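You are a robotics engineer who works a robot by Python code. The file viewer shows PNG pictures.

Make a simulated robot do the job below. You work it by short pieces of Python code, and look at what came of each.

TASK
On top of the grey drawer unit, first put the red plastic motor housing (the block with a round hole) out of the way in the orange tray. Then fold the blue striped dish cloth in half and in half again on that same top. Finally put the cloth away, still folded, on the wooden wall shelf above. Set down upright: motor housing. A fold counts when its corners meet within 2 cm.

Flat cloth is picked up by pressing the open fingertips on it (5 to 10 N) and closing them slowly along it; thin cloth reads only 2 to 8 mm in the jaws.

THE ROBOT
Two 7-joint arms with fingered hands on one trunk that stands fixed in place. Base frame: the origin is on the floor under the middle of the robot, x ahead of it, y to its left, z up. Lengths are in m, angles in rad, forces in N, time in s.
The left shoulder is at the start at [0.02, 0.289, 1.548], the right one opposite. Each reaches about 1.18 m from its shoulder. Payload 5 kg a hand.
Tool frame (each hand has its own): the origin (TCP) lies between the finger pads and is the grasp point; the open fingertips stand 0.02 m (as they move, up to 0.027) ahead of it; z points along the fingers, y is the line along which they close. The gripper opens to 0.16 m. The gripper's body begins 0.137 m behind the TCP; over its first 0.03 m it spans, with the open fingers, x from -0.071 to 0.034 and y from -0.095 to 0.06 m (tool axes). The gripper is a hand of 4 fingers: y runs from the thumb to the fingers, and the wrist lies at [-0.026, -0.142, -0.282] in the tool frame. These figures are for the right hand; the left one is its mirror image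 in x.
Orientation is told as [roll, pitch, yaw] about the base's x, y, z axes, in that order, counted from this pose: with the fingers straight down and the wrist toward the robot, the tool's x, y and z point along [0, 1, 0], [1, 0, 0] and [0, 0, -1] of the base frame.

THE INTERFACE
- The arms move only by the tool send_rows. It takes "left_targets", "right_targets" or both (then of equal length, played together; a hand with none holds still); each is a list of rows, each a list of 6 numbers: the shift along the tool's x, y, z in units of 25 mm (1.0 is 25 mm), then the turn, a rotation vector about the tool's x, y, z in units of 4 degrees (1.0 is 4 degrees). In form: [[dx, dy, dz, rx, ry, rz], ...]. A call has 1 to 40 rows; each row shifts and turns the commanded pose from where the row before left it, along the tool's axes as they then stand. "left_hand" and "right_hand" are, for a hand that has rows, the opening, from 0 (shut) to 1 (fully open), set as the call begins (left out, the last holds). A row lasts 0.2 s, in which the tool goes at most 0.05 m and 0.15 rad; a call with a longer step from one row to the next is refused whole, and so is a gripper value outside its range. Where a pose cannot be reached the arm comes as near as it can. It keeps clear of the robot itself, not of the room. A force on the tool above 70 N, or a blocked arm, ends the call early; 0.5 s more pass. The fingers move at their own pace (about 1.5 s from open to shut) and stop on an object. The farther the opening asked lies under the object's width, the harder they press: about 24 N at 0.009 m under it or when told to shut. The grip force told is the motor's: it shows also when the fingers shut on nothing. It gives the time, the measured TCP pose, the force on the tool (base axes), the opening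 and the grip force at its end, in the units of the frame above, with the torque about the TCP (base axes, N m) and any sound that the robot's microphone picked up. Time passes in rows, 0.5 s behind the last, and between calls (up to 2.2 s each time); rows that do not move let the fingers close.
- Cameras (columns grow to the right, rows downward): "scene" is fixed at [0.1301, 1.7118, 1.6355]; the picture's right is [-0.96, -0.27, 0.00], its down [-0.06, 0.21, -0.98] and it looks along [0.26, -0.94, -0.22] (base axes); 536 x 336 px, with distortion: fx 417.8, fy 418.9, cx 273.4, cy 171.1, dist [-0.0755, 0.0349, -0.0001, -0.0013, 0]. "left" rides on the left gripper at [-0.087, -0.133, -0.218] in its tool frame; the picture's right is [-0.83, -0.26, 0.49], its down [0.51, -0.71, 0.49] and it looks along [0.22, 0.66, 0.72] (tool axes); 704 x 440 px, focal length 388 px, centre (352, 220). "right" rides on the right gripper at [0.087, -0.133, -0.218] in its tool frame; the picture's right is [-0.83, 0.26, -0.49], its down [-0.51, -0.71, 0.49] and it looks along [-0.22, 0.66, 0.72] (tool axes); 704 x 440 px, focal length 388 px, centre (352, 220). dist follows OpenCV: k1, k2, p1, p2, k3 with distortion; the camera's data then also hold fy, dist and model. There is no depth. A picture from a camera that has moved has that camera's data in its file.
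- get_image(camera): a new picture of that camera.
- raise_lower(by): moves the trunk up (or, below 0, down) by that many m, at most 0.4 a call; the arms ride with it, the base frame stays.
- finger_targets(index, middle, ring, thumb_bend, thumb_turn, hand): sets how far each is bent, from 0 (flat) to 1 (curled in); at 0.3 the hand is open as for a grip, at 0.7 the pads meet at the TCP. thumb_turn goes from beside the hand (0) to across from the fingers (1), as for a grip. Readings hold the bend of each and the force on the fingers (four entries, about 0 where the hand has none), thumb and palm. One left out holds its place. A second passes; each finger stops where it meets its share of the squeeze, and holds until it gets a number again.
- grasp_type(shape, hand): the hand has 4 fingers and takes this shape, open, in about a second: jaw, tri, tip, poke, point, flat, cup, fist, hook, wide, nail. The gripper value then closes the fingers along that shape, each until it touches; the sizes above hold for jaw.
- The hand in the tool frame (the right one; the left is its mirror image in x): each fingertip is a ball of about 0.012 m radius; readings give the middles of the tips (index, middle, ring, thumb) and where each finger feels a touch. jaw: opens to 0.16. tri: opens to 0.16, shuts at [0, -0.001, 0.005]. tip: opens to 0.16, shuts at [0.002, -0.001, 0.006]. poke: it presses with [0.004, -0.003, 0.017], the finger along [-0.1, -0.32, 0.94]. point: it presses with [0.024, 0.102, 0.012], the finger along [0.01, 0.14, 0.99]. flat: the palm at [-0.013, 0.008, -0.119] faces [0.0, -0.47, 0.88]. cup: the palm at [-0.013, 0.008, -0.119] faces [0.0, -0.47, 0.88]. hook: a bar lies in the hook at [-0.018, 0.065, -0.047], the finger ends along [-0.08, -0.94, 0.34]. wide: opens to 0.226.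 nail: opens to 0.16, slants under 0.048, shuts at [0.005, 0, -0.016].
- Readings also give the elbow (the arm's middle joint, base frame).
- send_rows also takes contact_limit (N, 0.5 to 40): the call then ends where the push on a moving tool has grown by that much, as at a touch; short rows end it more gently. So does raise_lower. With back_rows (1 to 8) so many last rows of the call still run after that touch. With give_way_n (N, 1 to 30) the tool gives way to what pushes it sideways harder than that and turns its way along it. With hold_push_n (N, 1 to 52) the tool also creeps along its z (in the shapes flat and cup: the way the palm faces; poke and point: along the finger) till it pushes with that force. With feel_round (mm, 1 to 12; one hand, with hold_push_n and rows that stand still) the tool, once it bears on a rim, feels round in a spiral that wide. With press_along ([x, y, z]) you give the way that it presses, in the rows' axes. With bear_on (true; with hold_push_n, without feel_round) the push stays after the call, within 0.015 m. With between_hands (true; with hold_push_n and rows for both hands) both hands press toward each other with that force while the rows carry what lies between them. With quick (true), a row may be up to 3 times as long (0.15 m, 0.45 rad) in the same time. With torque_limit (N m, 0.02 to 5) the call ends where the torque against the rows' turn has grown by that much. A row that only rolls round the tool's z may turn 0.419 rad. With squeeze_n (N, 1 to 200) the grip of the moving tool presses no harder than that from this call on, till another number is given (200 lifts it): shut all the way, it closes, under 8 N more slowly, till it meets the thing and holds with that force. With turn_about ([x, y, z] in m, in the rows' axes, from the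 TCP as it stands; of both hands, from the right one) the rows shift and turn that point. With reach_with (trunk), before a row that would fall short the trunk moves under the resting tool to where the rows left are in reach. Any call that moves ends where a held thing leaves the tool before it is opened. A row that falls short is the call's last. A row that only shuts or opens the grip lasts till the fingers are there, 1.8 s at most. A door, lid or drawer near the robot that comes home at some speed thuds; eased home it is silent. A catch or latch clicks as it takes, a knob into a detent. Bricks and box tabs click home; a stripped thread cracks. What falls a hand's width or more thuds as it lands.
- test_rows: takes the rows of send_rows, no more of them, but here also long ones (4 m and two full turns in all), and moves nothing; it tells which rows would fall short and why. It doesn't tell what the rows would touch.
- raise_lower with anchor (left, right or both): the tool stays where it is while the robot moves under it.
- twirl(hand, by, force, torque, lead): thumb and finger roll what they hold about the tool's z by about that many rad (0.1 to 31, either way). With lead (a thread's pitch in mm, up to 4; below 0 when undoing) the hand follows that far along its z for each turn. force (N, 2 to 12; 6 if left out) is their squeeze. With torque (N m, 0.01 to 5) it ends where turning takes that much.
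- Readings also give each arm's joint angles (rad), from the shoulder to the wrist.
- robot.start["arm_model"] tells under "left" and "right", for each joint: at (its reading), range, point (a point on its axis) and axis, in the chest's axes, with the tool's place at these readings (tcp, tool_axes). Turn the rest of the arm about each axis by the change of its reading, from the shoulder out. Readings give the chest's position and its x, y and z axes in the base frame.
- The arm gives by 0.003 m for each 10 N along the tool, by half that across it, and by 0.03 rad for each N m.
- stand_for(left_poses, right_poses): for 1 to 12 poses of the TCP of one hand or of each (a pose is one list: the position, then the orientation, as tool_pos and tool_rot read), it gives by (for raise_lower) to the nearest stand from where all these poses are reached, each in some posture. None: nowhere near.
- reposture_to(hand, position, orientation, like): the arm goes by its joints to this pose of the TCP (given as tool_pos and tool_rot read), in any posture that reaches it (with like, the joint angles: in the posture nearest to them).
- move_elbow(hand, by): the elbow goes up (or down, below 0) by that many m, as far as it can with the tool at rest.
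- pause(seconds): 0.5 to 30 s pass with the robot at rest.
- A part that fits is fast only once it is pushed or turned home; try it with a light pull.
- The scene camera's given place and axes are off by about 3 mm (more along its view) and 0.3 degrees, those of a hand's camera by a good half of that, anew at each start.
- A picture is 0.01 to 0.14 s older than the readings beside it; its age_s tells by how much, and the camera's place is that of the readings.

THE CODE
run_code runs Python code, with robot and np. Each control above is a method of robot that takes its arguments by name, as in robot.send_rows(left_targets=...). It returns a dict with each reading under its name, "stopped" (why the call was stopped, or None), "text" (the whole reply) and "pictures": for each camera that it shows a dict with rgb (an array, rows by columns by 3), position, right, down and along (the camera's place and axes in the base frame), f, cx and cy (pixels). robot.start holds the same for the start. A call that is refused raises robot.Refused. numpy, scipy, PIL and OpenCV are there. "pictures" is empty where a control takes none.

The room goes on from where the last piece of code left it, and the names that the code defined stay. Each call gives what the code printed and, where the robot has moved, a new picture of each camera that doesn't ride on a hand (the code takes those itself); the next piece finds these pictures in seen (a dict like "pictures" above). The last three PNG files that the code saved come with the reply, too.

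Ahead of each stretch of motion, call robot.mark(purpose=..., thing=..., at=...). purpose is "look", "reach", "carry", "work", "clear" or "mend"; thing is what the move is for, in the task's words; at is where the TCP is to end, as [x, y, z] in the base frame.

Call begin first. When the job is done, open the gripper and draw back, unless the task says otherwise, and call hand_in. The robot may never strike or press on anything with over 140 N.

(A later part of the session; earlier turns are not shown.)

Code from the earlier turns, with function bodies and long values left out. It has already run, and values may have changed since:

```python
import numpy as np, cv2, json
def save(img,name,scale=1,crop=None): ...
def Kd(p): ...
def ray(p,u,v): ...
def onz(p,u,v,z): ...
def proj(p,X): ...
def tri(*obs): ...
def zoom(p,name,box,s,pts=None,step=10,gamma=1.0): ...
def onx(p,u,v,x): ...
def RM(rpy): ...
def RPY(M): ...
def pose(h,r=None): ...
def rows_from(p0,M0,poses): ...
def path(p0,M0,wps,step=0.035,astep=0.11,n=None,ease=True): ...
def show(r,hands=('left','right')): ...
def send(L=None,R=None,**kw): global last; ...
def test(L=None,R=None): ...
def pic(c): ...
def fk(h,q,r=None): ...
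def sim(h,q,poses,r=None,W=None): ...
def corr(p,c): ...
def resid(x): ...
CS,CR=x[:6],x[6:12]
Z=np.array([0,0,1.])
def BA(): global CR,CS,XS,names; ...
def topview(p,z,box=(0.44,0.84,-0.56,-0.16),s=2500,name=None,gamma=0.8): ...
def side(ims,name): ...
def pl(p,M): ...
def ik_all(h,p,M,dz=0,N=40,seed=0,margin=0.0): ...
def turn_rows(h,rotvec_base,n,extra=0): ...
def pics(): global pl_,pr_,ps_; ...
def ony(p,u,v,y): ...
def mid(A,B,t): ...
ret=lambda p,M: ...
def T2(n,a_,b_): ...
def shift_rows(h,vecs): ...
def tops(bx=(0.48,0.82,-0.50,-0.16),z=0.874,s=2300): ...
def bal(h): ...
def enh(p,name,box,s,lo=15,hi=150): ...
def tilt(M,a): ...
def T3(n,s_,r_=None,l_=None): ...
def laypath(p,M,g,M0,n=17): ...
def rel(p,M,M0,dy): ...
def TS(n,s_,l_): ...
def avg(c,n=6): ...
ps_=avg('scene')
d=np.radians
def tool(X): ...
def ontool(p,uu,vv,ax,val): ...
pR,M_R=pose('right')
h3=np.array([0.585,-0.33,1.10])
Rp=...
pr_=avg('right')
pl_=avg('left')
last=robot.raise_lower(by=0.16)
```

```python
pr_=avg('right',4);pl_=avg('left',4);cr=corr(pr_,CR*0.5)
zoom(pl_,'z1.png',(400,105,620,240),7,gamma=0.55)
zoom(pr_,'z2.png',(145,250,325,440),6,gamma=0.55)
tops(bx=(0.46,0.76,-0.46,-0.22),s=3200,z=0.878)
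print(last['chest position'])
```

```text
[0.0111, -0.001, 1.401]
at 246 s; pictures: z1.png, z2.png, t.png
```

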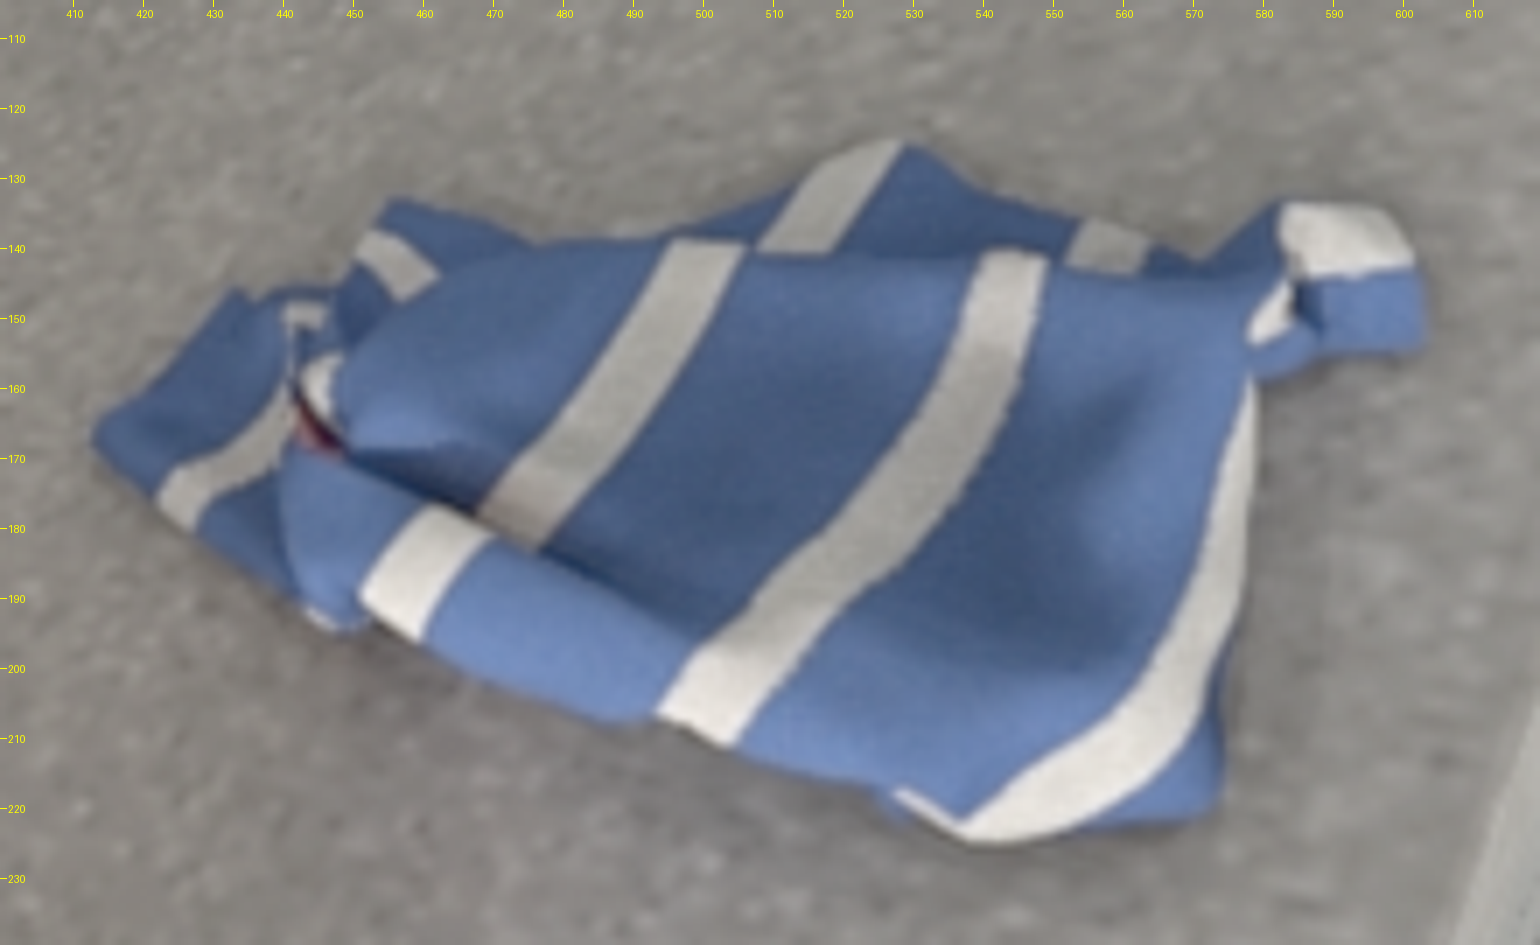

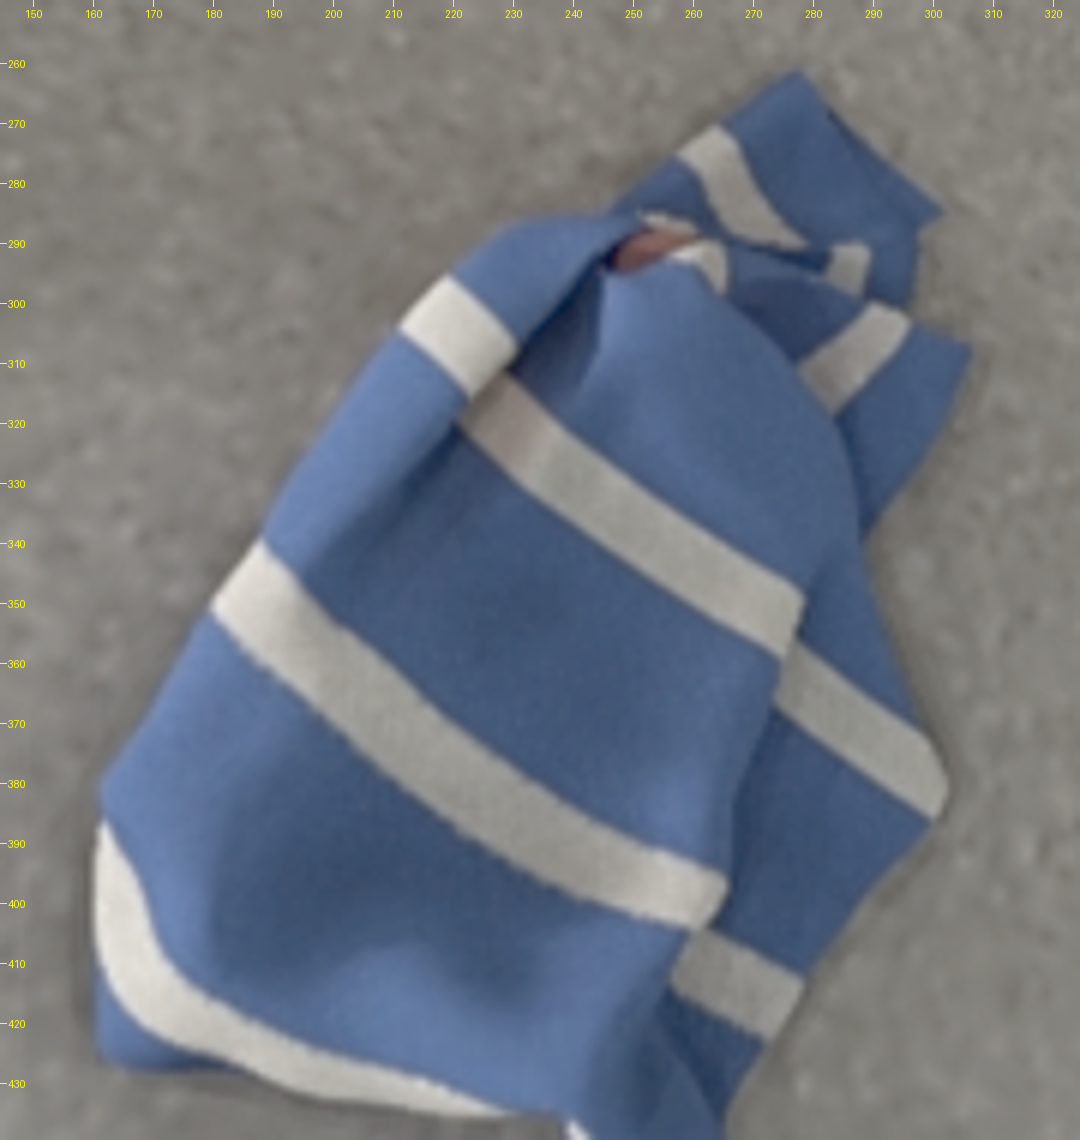

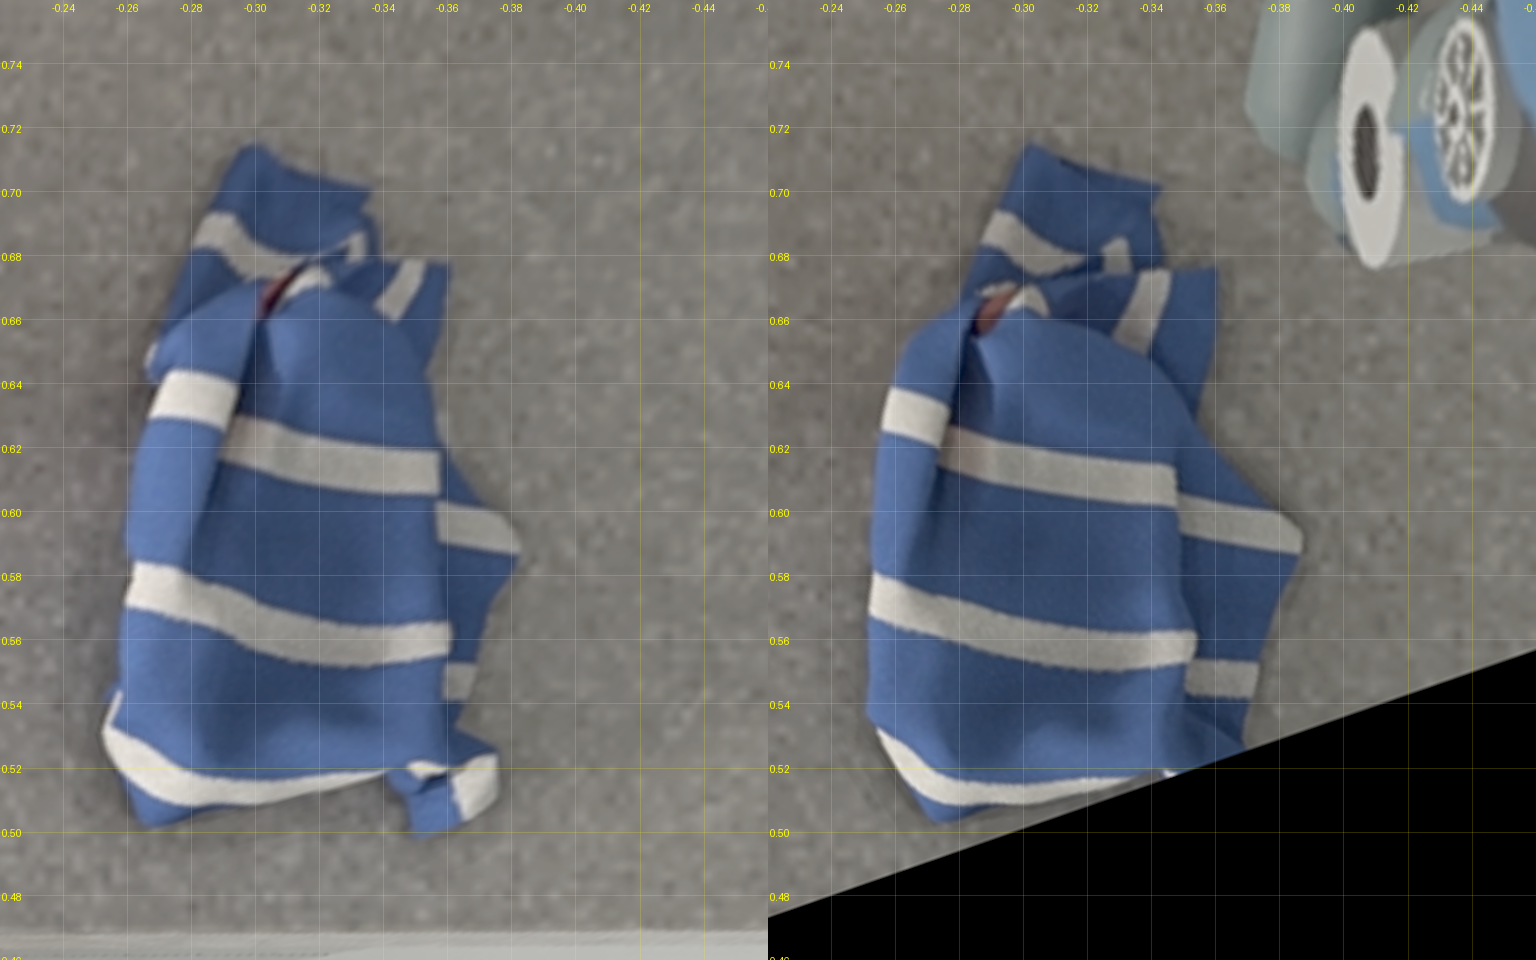

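```python
pR,M_R=pose('right')
robot.mark(purpose='mend',thing='blue striped dish cloth',at=[0.512,-0.36,0.892])
Rp=path(pR,M_R,[(np.array([0.512,-0.36,0.965]),RM([0,0,d(10)]))],n=7)
test(R=Rp)
send(R=Rp,right_hand=0.3)
pics();cr=corr(pr_,CR*0.5)
zoom(pl_,'z1.png',(540,100,640,200),10,gamma=0.55)
zoom(pr_,'z2.png',(230,280,390,440),6,gamma=0.55)
```

```text
every row is in reach
right fingertips at the last pose, as now bent (base frame): [[0.522, -0.348, 0.961], [0.523, -0.378, 0.963], [0.531, -0.407, 0.967], [0.511, -0.361, 0.966]]
t 247.8 stopped: None
right pos [0.5139, -0.3595, 0.9688] rot [0.005, -0.01, 0.176] F [-0.1, 0.4, -0.3] T [0.03, -0.04, 0.02] w 0.0465 grip 0.1 ff [0.0, 0.0, 0.1, 0.0, 0.1, 0.1] elbow [0.4022, -0.2576, 1.6357]
  > right joints allow a turn about the tool's z of: [1.047, -3.316]
at 248 s; pictures: scene, r.png, z1.png, z2.png
```

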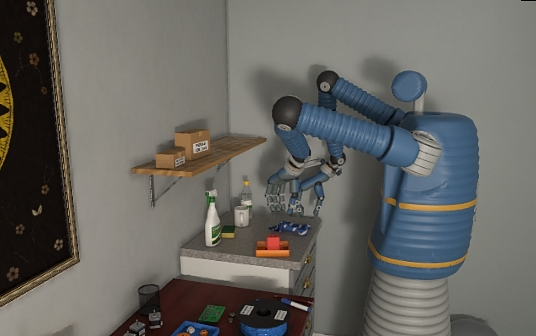

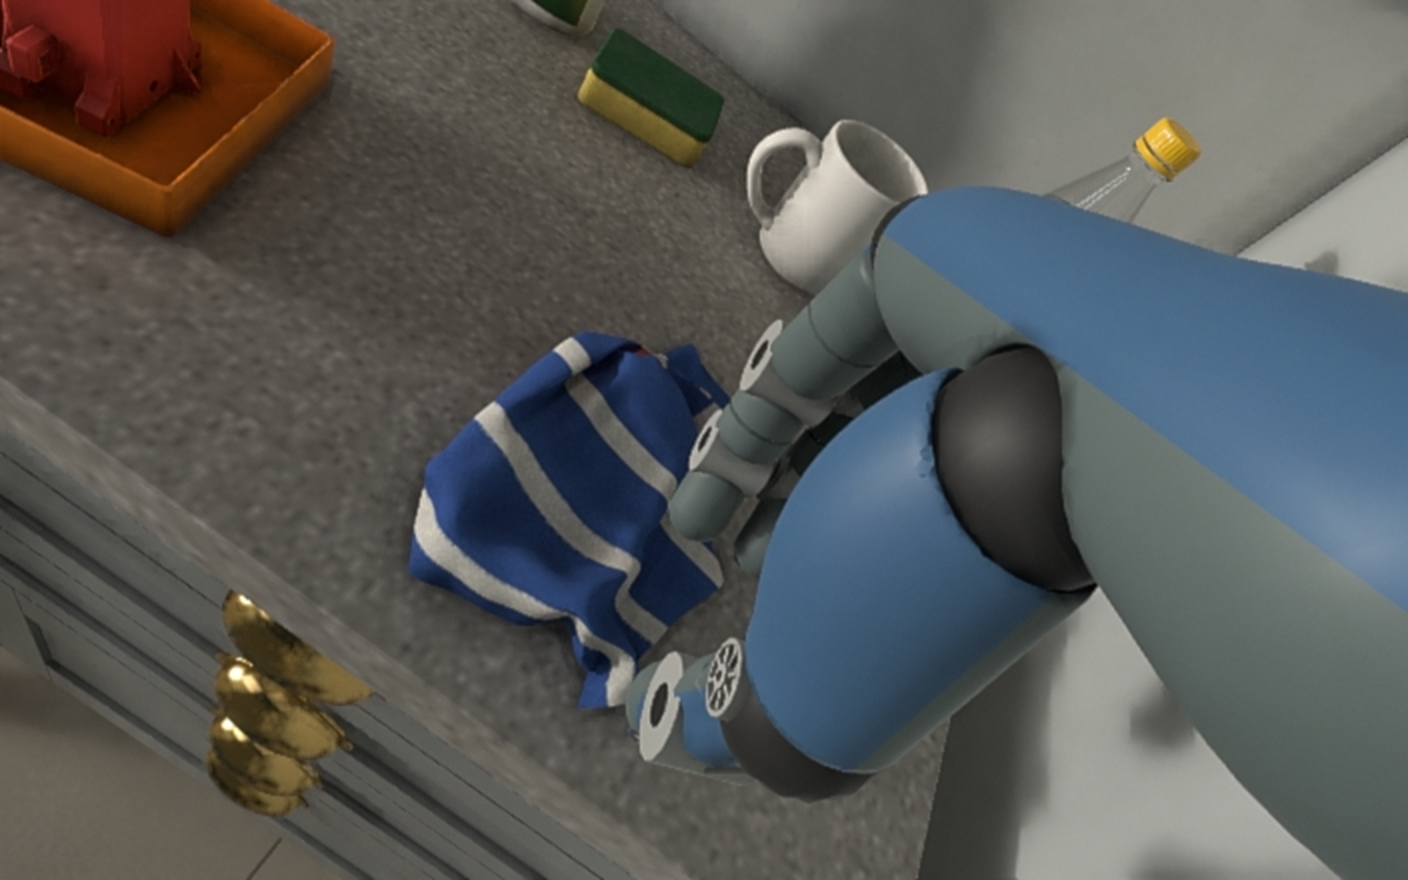

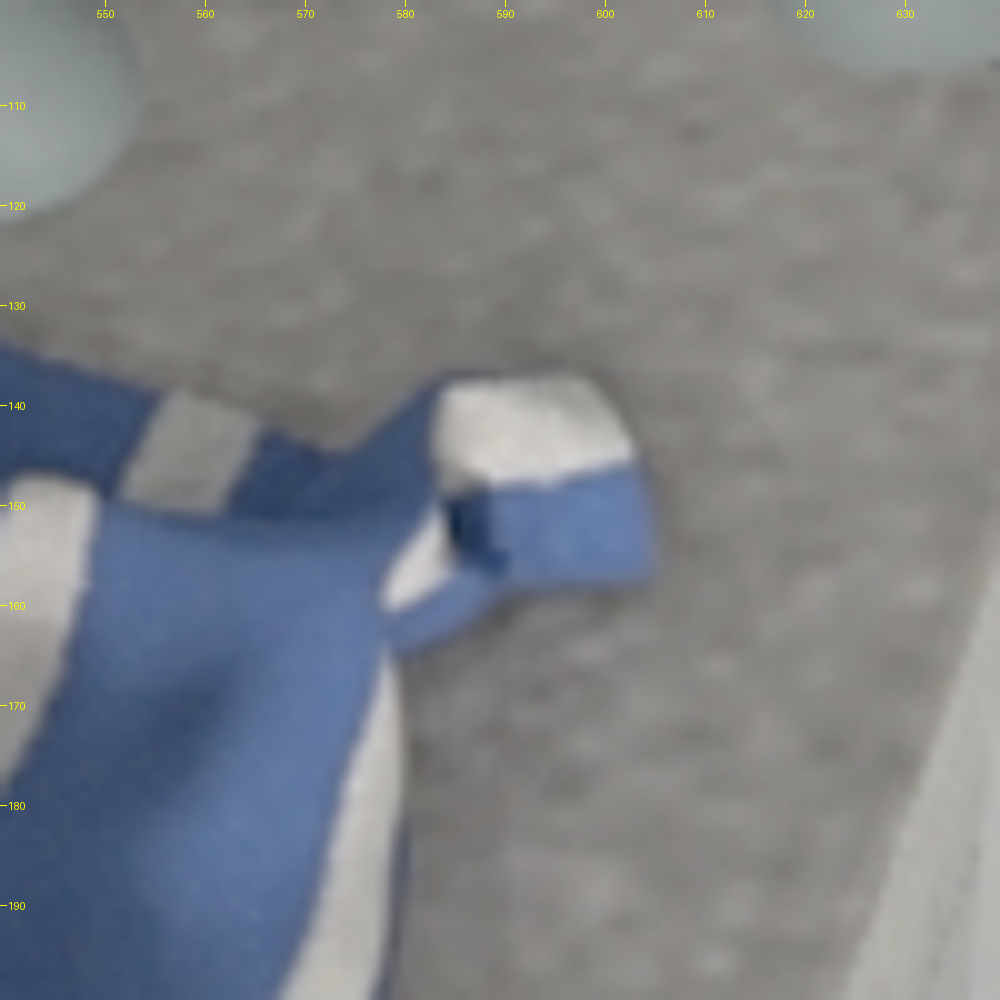

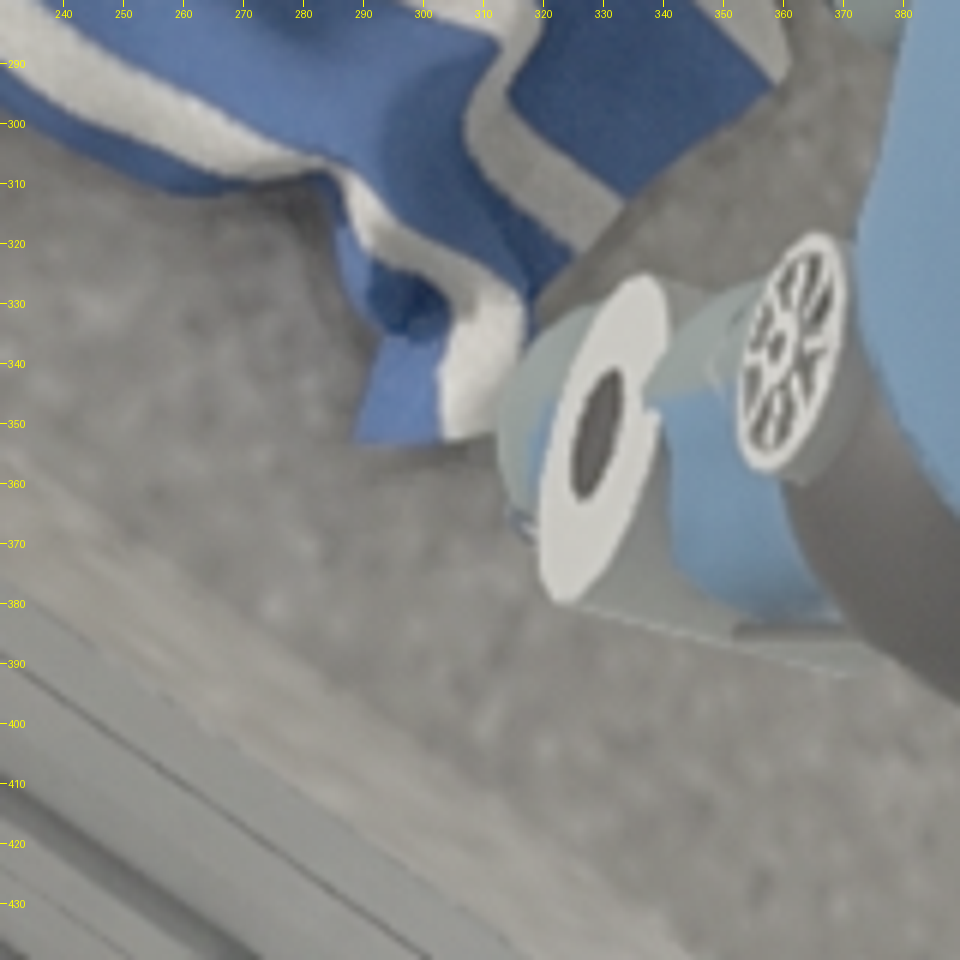

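```python
T2('corner',(289,354),(605,157));T2('s5 end near',(303,353),(603,146));T2('s5 top',(316,330),(584,138));T2('s5 top margin',(305,334),(588,148));T2('margin ridge',(294,335),(589,156));T2('margin valley',(284,313),(578,165));T2('s5 valley',(287,309),(578,160));T2('far edge s4',(329,317),(561,141));T2('far edge mid',(318,330),(574,144))
T2('s4 ridge',(318,287),(545,147));T2('s5 top left',(213,255),(550,225));T2('lobe corner',(205,286),(573,222))
```

```text
corner [ 0.4982 -0.3586  0.8712] [0.0007, 0.0007]
s5 end near [ 0.5022 -0.3667  0.8796] [0.0008, 0.0008]
s5 top [ 0.5188 -0.3637  0.8941] [0.0001, 0.0001]
s5 top margin [ 0.5145 -0.3591  0.8839] [0.0008, 0.0008]
margin ridge [ 0.5116 -0.3529  0.8775] [0.0003, 0.0003]
margin valley [ 0.5171 -0.3342  0.886 ] [0.0011, 0.0011]
s5 valley [ 0.5161 -0.3333  0.8964] [0.001, 0.001]
far edge s4 [ 0.5468 -0.3722  0.8747] [0.0005, 0.0005]
far edge mid [ 0.5316 -0.3701  0.8731] [0.0004, 0.0004]
s4 ridge [ 0.553  -0.346   0.8949] [0.0003, 0.0003]
s5 top left [ 0.5217 -0.2583  0.883 ] [0.0017, 0.0017]
lobe corner [ 0.5023 -0.2703  0.8746] [0.0004, 0.0004]
at 248 s; pictures: none, as the robot has not moved
```

```python
pR,M_R=pose('right')
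M4=RM([0,-0.003,0.0]);g4=np.array([0.516,-0.357,0.896])
send(R=path(pR,M_R,[(g4+Z*0.03,M4),(g4,M4)],n=6),right_hand=0.26)
last=robot.send_rows(right_targets=[[0]*6]*4,hold_push_n=7);show(last,['right'])
print(bal('right'),last['right_fingertips'])
pics();cr=corr(pr_,CR*0.5)
zoom(pl_,'z1.png',(520,90,660,200),8,gamma=0.55)
zoom(pr_,'z2.png',(250,220,410,380),6,gamma=0.55)
```

```text
t 249.4 stopped: None
right pos [0.5164, -0.3582, 0.8958] rot [-0.003, 0.002, 0.005] F [0.2, -0.8, 0.4] T [0.02, -0.01, -0.01] w 0.0432 grip 0.0 ff [0.0, 0.0, 0.0, 0.0, 0.0, 0.0] elbow [0.4357, -0.2352, 1.5619]
  > right joints allow a turn about the tool's z of: [1.047, -3.665]
t 250.8 stopped: None
right pos [0.5183, -0.3583, 0.8903] rot [-0.001, 0.0, 0.003] F [-1.0, 0.1, 9.8] T [0.08, 0.04, -0.02] w 0.0437 grip 4.8 ff [0.8, 0.0, 0.0, 0.1, 4.6, 0.0] elbow [0.4374, -0.2345, 1.5573]
  > right joints allow a turn about the tool's z of: [1.047, -3.665]
(5.0, 4.8) [[0.0108, 0.0321, 0.0054], [-0.0197, 0.0331, 0.0058], [-0.0493, 0.0337, 0.0002], [0.0004, -0.035, 0.0039]]
at 251 s; pictures: scene, r.png, z1.png, z2.png
```

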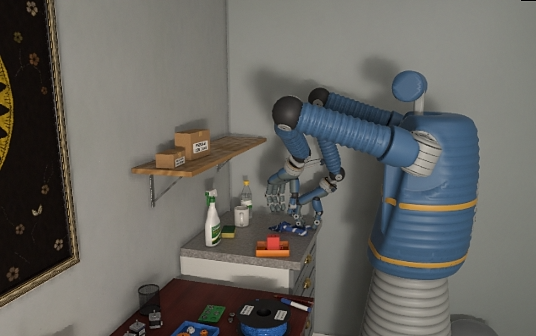

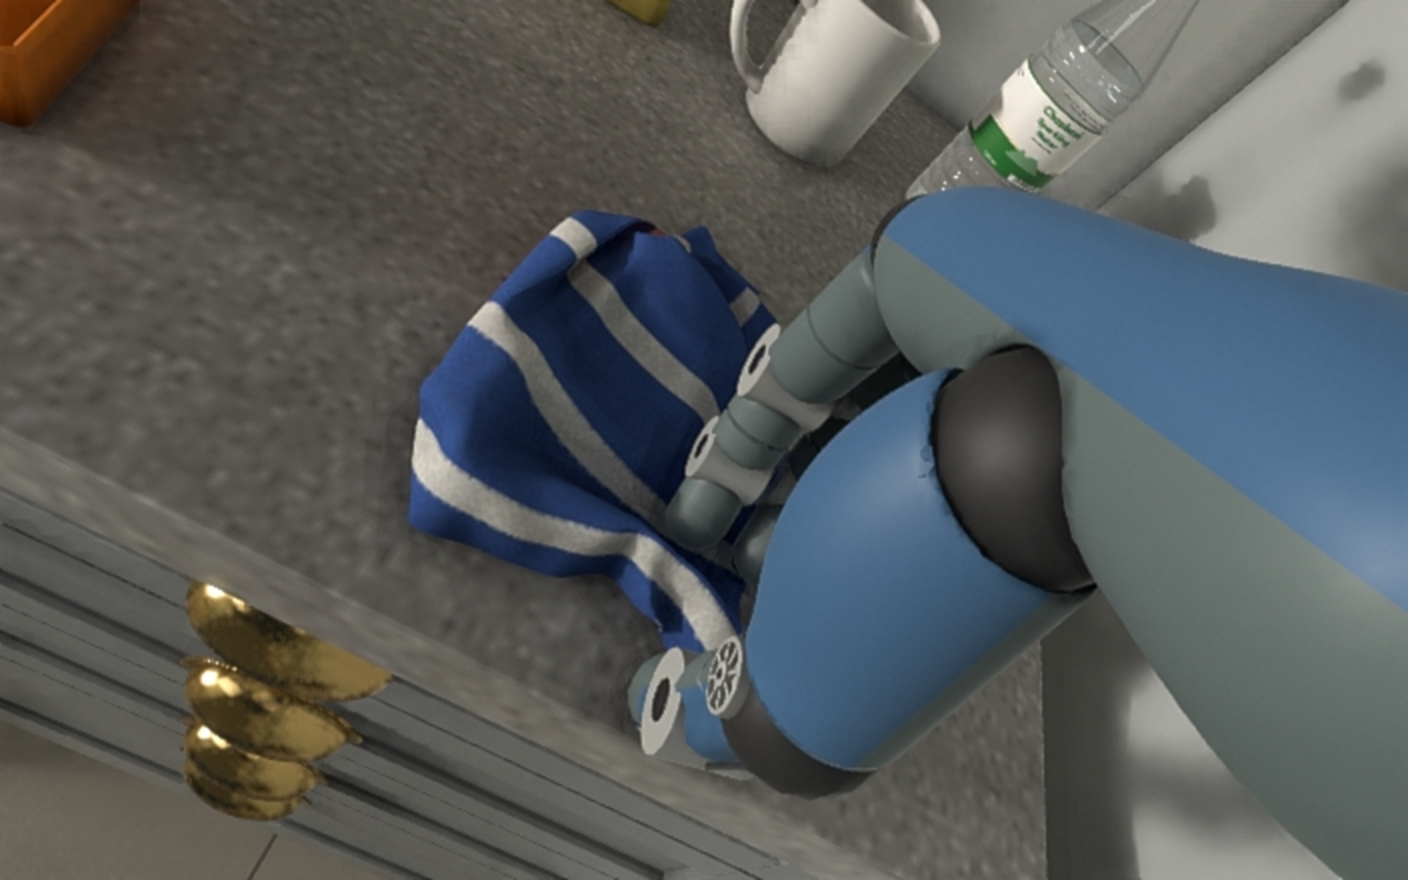

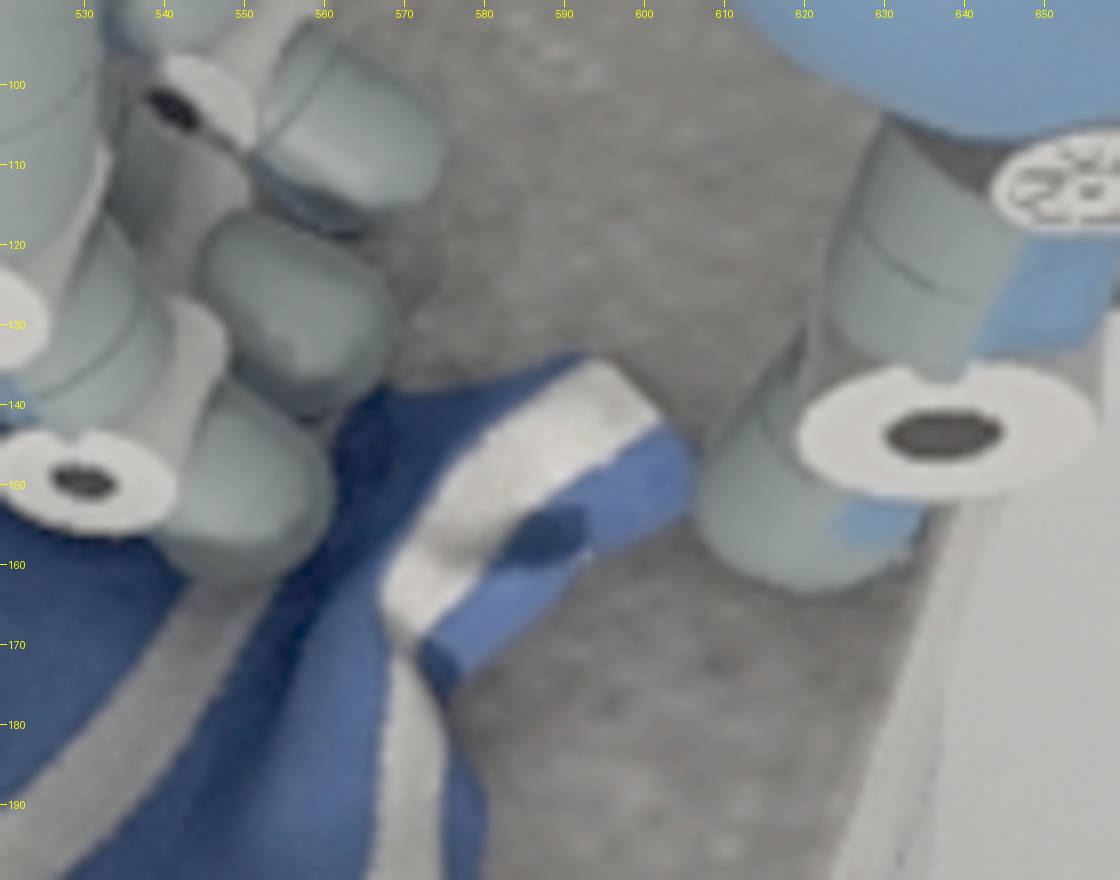

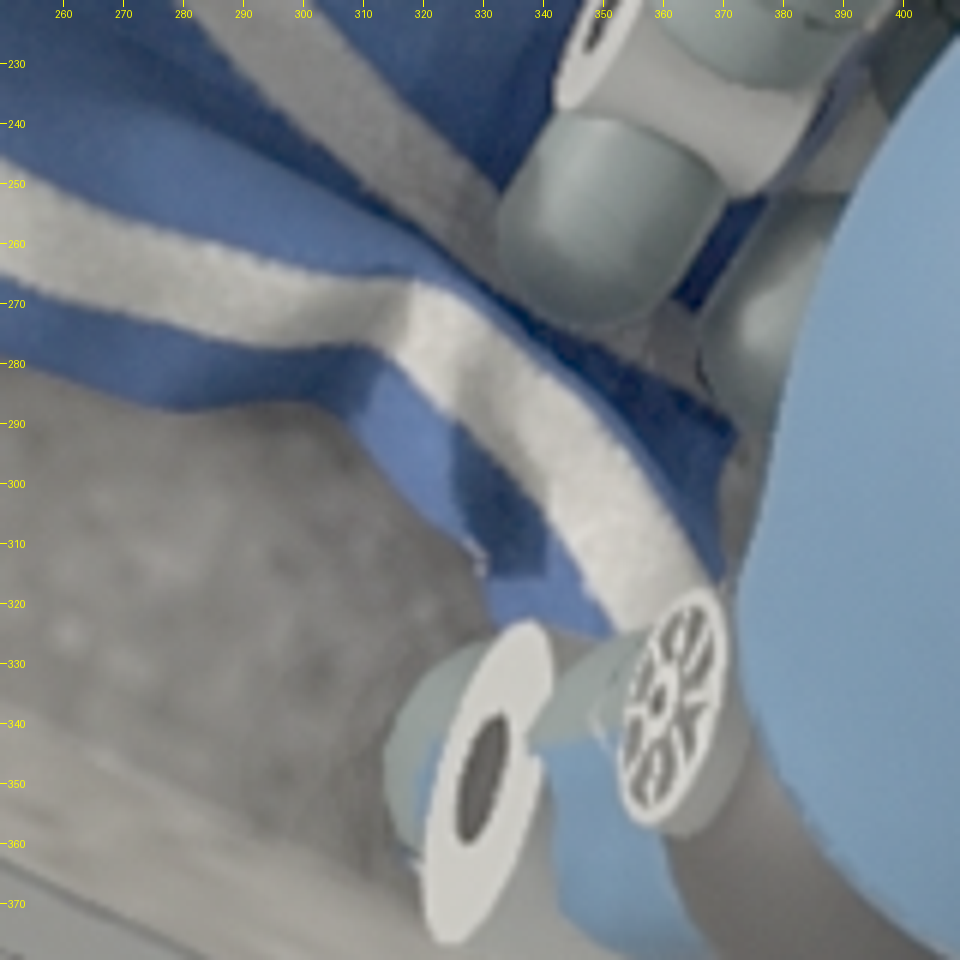

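```python
last=robot.send_rows(right_targets=[[0]*6]*5,right_hand=0,hold_push_n=6);show(last,['right'])
print(last['right_fingertips'])
if not last['stopped']:
    last=robot.send_rows(right_targets=shift_rows('right',[Z*0.005,Z*0.009,Z*0.012+np.array([0.003,0,0]),Z*0.014+np.array([0.005,0,0]),Z*0.01+np.array([0.004,0,0])]));show(last,['right'])
pics();cr=corr(pr_,CR*0.5)
zoom(pl_,'z1.png',(500,70,640,200),8,gamma=0.55)
zoom(pr_,'z2.png',(250,220,410,380),6,gamma=0.55)
```

```text
t 252.6 stopped: None
right pos [0.5178, -0.357, 0.8897] rot [-0.001, -0.008, 0.004] F [-0.4, -1.6, 10.1] T [0.08, -0.13, 0.01] w 0.0127 grip 24.3 ff [3.9, 0.0, 0.1, 0.0, 0.1, 0.0] elbow [0.4379, -0.2372, 1.555]
  > right joints allow a turn about the tool's z of: [1.047, -3.665]
[[0.01, 0.0146, 0.0048], [-0.0186, 0.013, 0.0045], [-0.0487, 0.0147, 0.0003], [0.0009, -0.009, 0.0011]]
t 254.3 stopped: None
right pos [0.5287, -0.3578, 0.9352] rot [0.0, 0.006, 0.003] F [-0.9, 0.4, -0.4] T [-0.04, -0.04, 0.0] w 0.0041 grip 24.0 ff [0.0, 0.1, 0.1, 0.0, 0.0, 0.0] elbow [0.4166, -0.2346, 1.6062]
  > right joints allow a turn about the tool's z of: [0.873, -3.665]
at 256 s; pictures: scene, r.png, z1.png, z2.png
```

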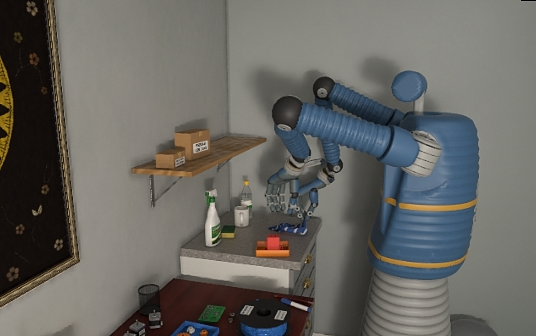

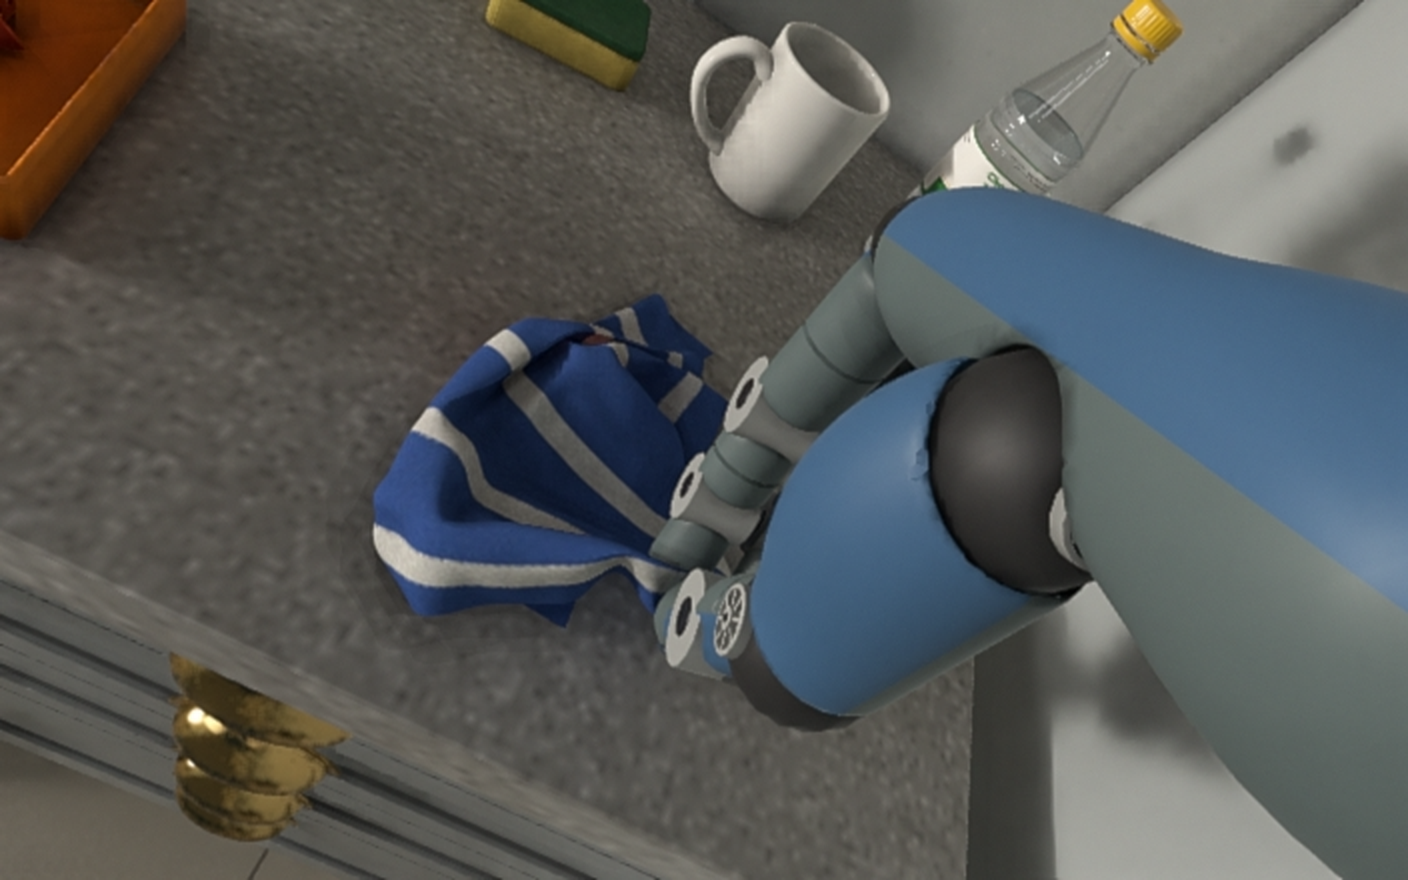

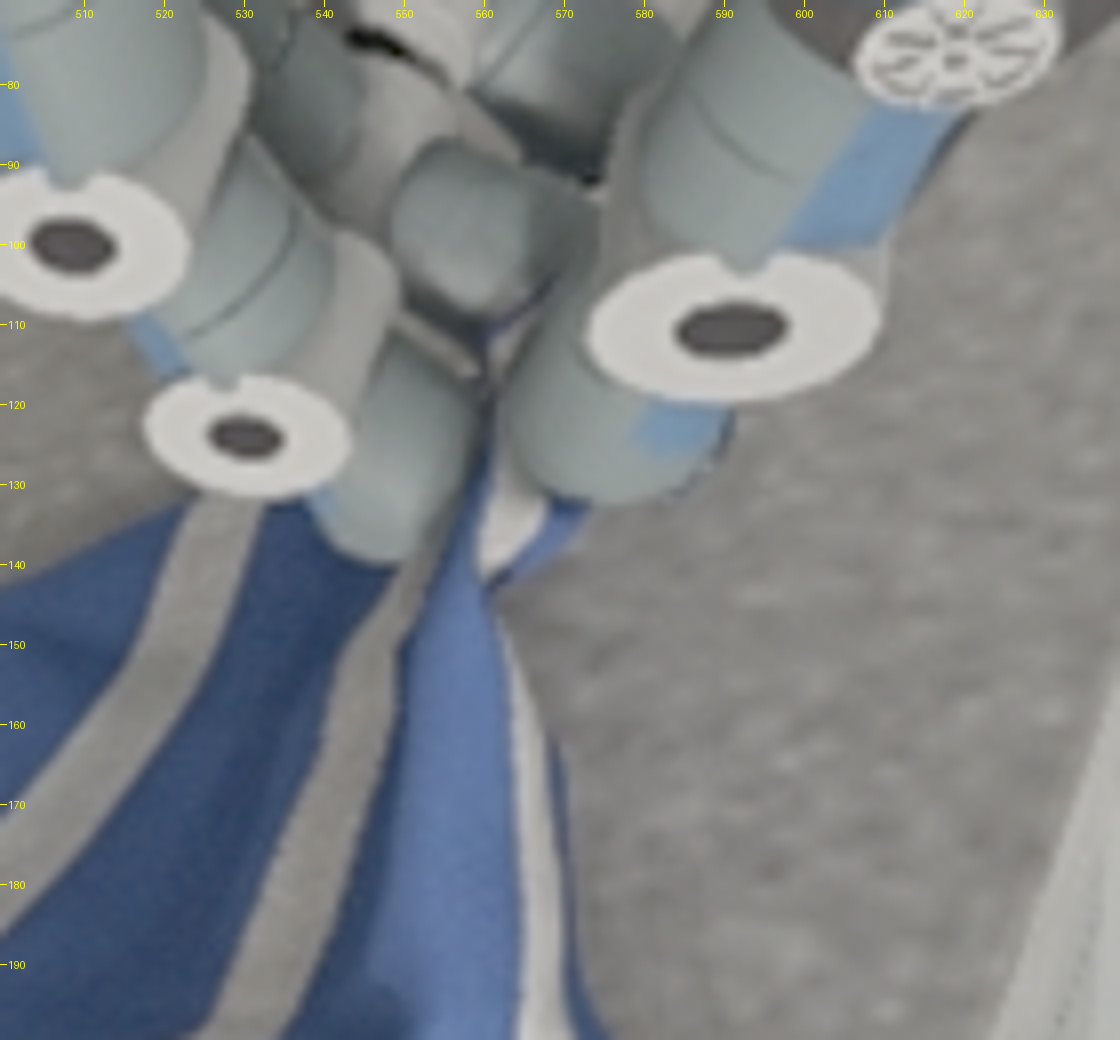

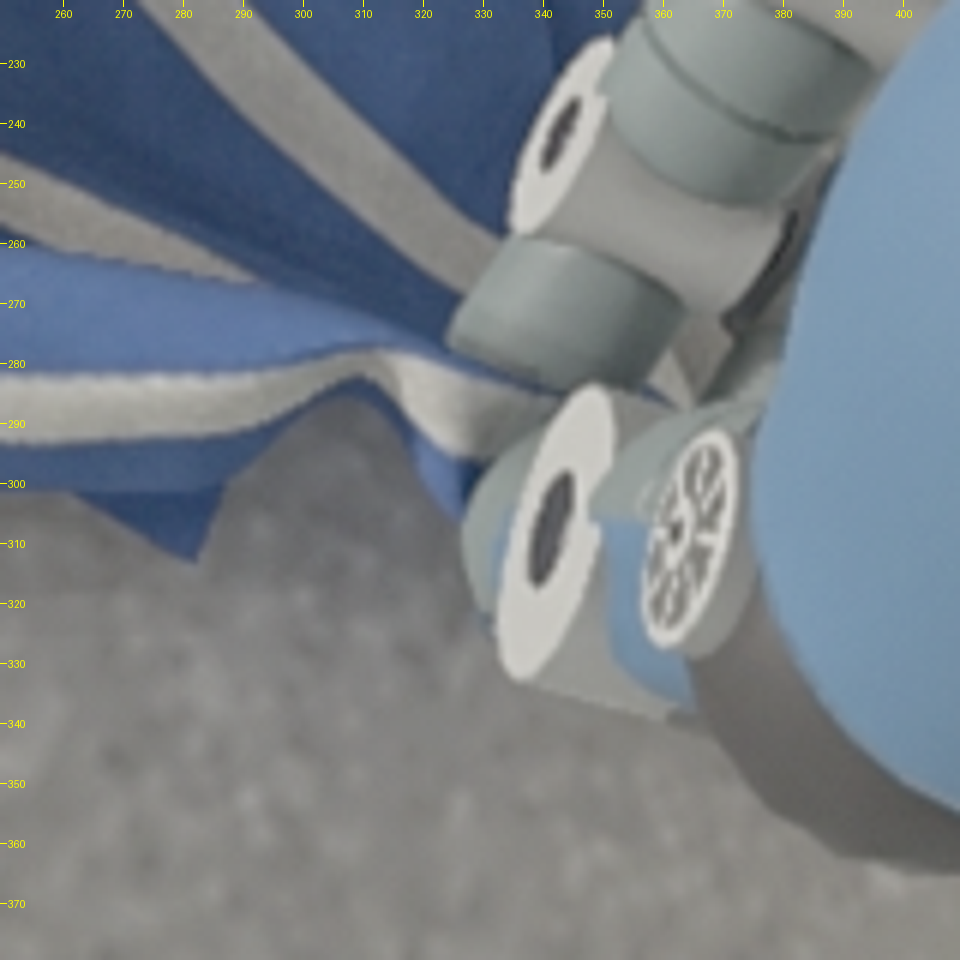

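```python
pR,M_R=pose('right');pL,M_L=pose('left')
print(last['left_joint angles'])
for tl in (0,-0.3):
    Rp=path(pR,M_R,[(np.array([0.575,-0.345,1.08]),RM([0,0,0])),(np.array([0.63,-0.34,1.29]),RM([0,tl,0]))],step=0.025,n=18)
    test(R=Rp);s=sim('right',last['right_joint angles'],Rp);print(min(e[1] for q,e in s),s[-1])
for roll,yaw in ((-75,0),(-75,20),(-60,0),(-90,0),(-75,-20)):
    Mg=RM([d(roll),0,d(yaw)])
    Lp=path(pL,M_L,[(np.array([0.58,-0.15,1.08]),Mg)],n=18)
    print(roll,yaw);test(L=Lp+[(np.array([0.60,-0.32,1.06]),Mg)]);s=sim('left',last['left_joint angles'],Lp+[(np.array([0.60,-0.32,1.06]),Mg)]);print(s[-2][0].round(2),s[-1][0].round(2),s[-1][1].round(3))
```

```text
[1.932, 0.316, 1.058, 2.016, -2.133, -0.773, 1.328]
every row is in reach
right fingertips at the last pose, as now bent (base frame): [[0.643, -0.329, 1.283], [0.639, -0.359, 1.285], [0.637, -0.388, 1.29], [0.621, -0.339, 1.288]]
-0.43050466612793703 (array([ 2.9016,  0.3265,  0.035 ,  2.0539, -0.9191, -0.2924,  0.6642]), array([ 0.1522, -0.4305,  1.8067]))
every row is in reach
right fingertips at the last pose, as now bent (base frame): [[0.644, -0.329, 1.288], [0.64, -0.359, 1.289], [0.636, -0.388, 1.293], [0.622, -0.339, 1.286]]
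-0.25121078480696835 (array([ 2.892 , -0.1038, -0.2739,  2.2984, -0.7399,  0.4426,  0.6839]), array([ 0.1602, -0.2512,  1.8266]))
-75 0
every row is in reach
left fingertips at the last pose, as now bent (base frame): [[0.63, -0.33, 1.067], [0.63, -0.322, 1.039], [0.631, -0.309, 1.013], [0.564, -0.325, 1.058]]
[ 0.72  0.6   1.89  1.99 -3.15 -0.45  2.31] [ 0.73  0.21  1.86  1.69 -3.23 -0.51  2.28] [0.323 0.35  1.079]
-75 20
left hand would fall short: row 13, 14, 15, 16, 17, 18, 19 (row 13: joint 3, 5 at its end (1 is at the shoulder); short by 0.005 m and 0.087 rad; another posture of the arm reaches the last pose; with reach_with the robot looks for a place from which the rows are in reach)
left fingertips at the last pose, as now bent (base frame): [[0.631, -0.318, 1.067], [0.628, -0.311, 1.039], [0.625, -0.298, 1.013], [0.567, -0.336, 1.058]]
[ 0.78  0.5   1.68  2.1  -3.58 -1.01  2.74] [ 0.79  0.11  1.65  1.74 -3.6  -1.04  2.74] [0.339 0.306 1.09 ]
-60 0
left hand would fall short: row 19 (row 19: joint 5 at its end (1 is at the shoulder); short by 0.057 m and 0.0 rad; another posture of the arm reaches the last pose; with reach_with the robot looks for a place from which the rows are in reach)
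left fingertips at the last pose, as now bent (base frame): [[0.63, -0.332, 1.065], [0.63, -0.317, 1.04], [0.631, -0.297, 1.018], [0.564, -0.325, 1.057]]
[ 1.09  0.6   1.6   2.07 -2.98 -0.71  2.32] [ 1.07  0.21  1.6   1.75 -3.02 -0.78  2.33] [0.409 0.348 1.19 ]
-90 0
every row is in reach
left fingertips at the last pose, as now bent (base frame): [[0.63, -0.327, 1.069], [0.63, -0.327, 1.04], [0.631, -0.321, 1.011], [0.564, -0.325, 1.059]]
[ 0.41  0.48  2.17  1.87 -3.1  -0.14  2.13] [ 0.44  0.09  2.15  1.56 -3.22 -0.17  2.06] [0.224 0.303 1.004]
-75 -20
every row is in reach
left fingertips at the last pose, as now bent (base frame): [[0.625, -0.34, 1.067], [0.628, -0.333, 1.039], [0.633, -0.321, 1.013], [0.565, -0.313, 1.058]]
[ 1.28  0.6   1.32  1.75 -2.    0.15  1.5 ] [ 1.05  0.25  1.61  1.46 -1.83 -0.07  1.17] [0.401 0.366 1.182]
at 259 s; pictures: scene
```

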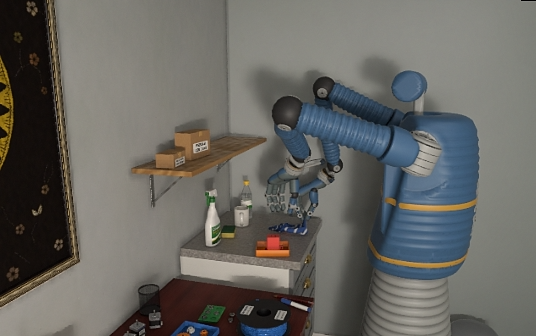

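```python
pR,M_R=pose('right');pL,M_L=pose('left')
robot.mark(purpose='mend',thing='blue striped dish cloth',at=[0.63,-0.34,1.28])
Rp=path(pR,M_R,[(np.array([0.575,-0.345,1.08]),RM([0,-0.05,0])),(np.array([0.63,-0.34,1.28]),RM([0,-0.3,0]))],step=0.025,n=17)
Mg=RM([d(-72),0,d(-22)])
Lp=path(pL,M_L,[(np.array([0.61,-0.14,1.08]),Mg)],n=17)
send(L=Lp,R=Rp,left_hand=0.45)
pics();cr=corr(pr_,CR*0.5);cs=corr(ps_,CS)
zoom(ps_,'z3.png',(250,140,330,235),11,gamma=0.7)
```

```text
t 263.9 stopped: None
left pos [0.6077, -0.1415, 1.0786] rot [-1.256, -0.002, -0.386] F [1.0, 0.7, 0.4] T [0.0, -0.01, 0.02] w 0.0697 grip 0.0 ff [0.1, 0.0, 0.1, 0.0, 0.1, 0.0] elbow [0.4335, 0.4658, 1.4053]
right pos [0.63, -0.3401, 1.281] rot [0.003, -0.304, -0.006] F [-0.3, -0.1, 0.2] T [0.04, 0.0, 0.02] w 0.0032 grip 24.0 ff [0.0, 0.1, 0.0, 0.0, 0.0, 0.0] elbow [0.159, -0.2383, 1.8245]
  > left joints allow a turn about the tool's z of: [1.92, -0.524]
  > right joints allow a turn about the tool's z of: [0.524, -3.491]
at 265 s; pictures: scene, l.png, r.png, z3.png
```

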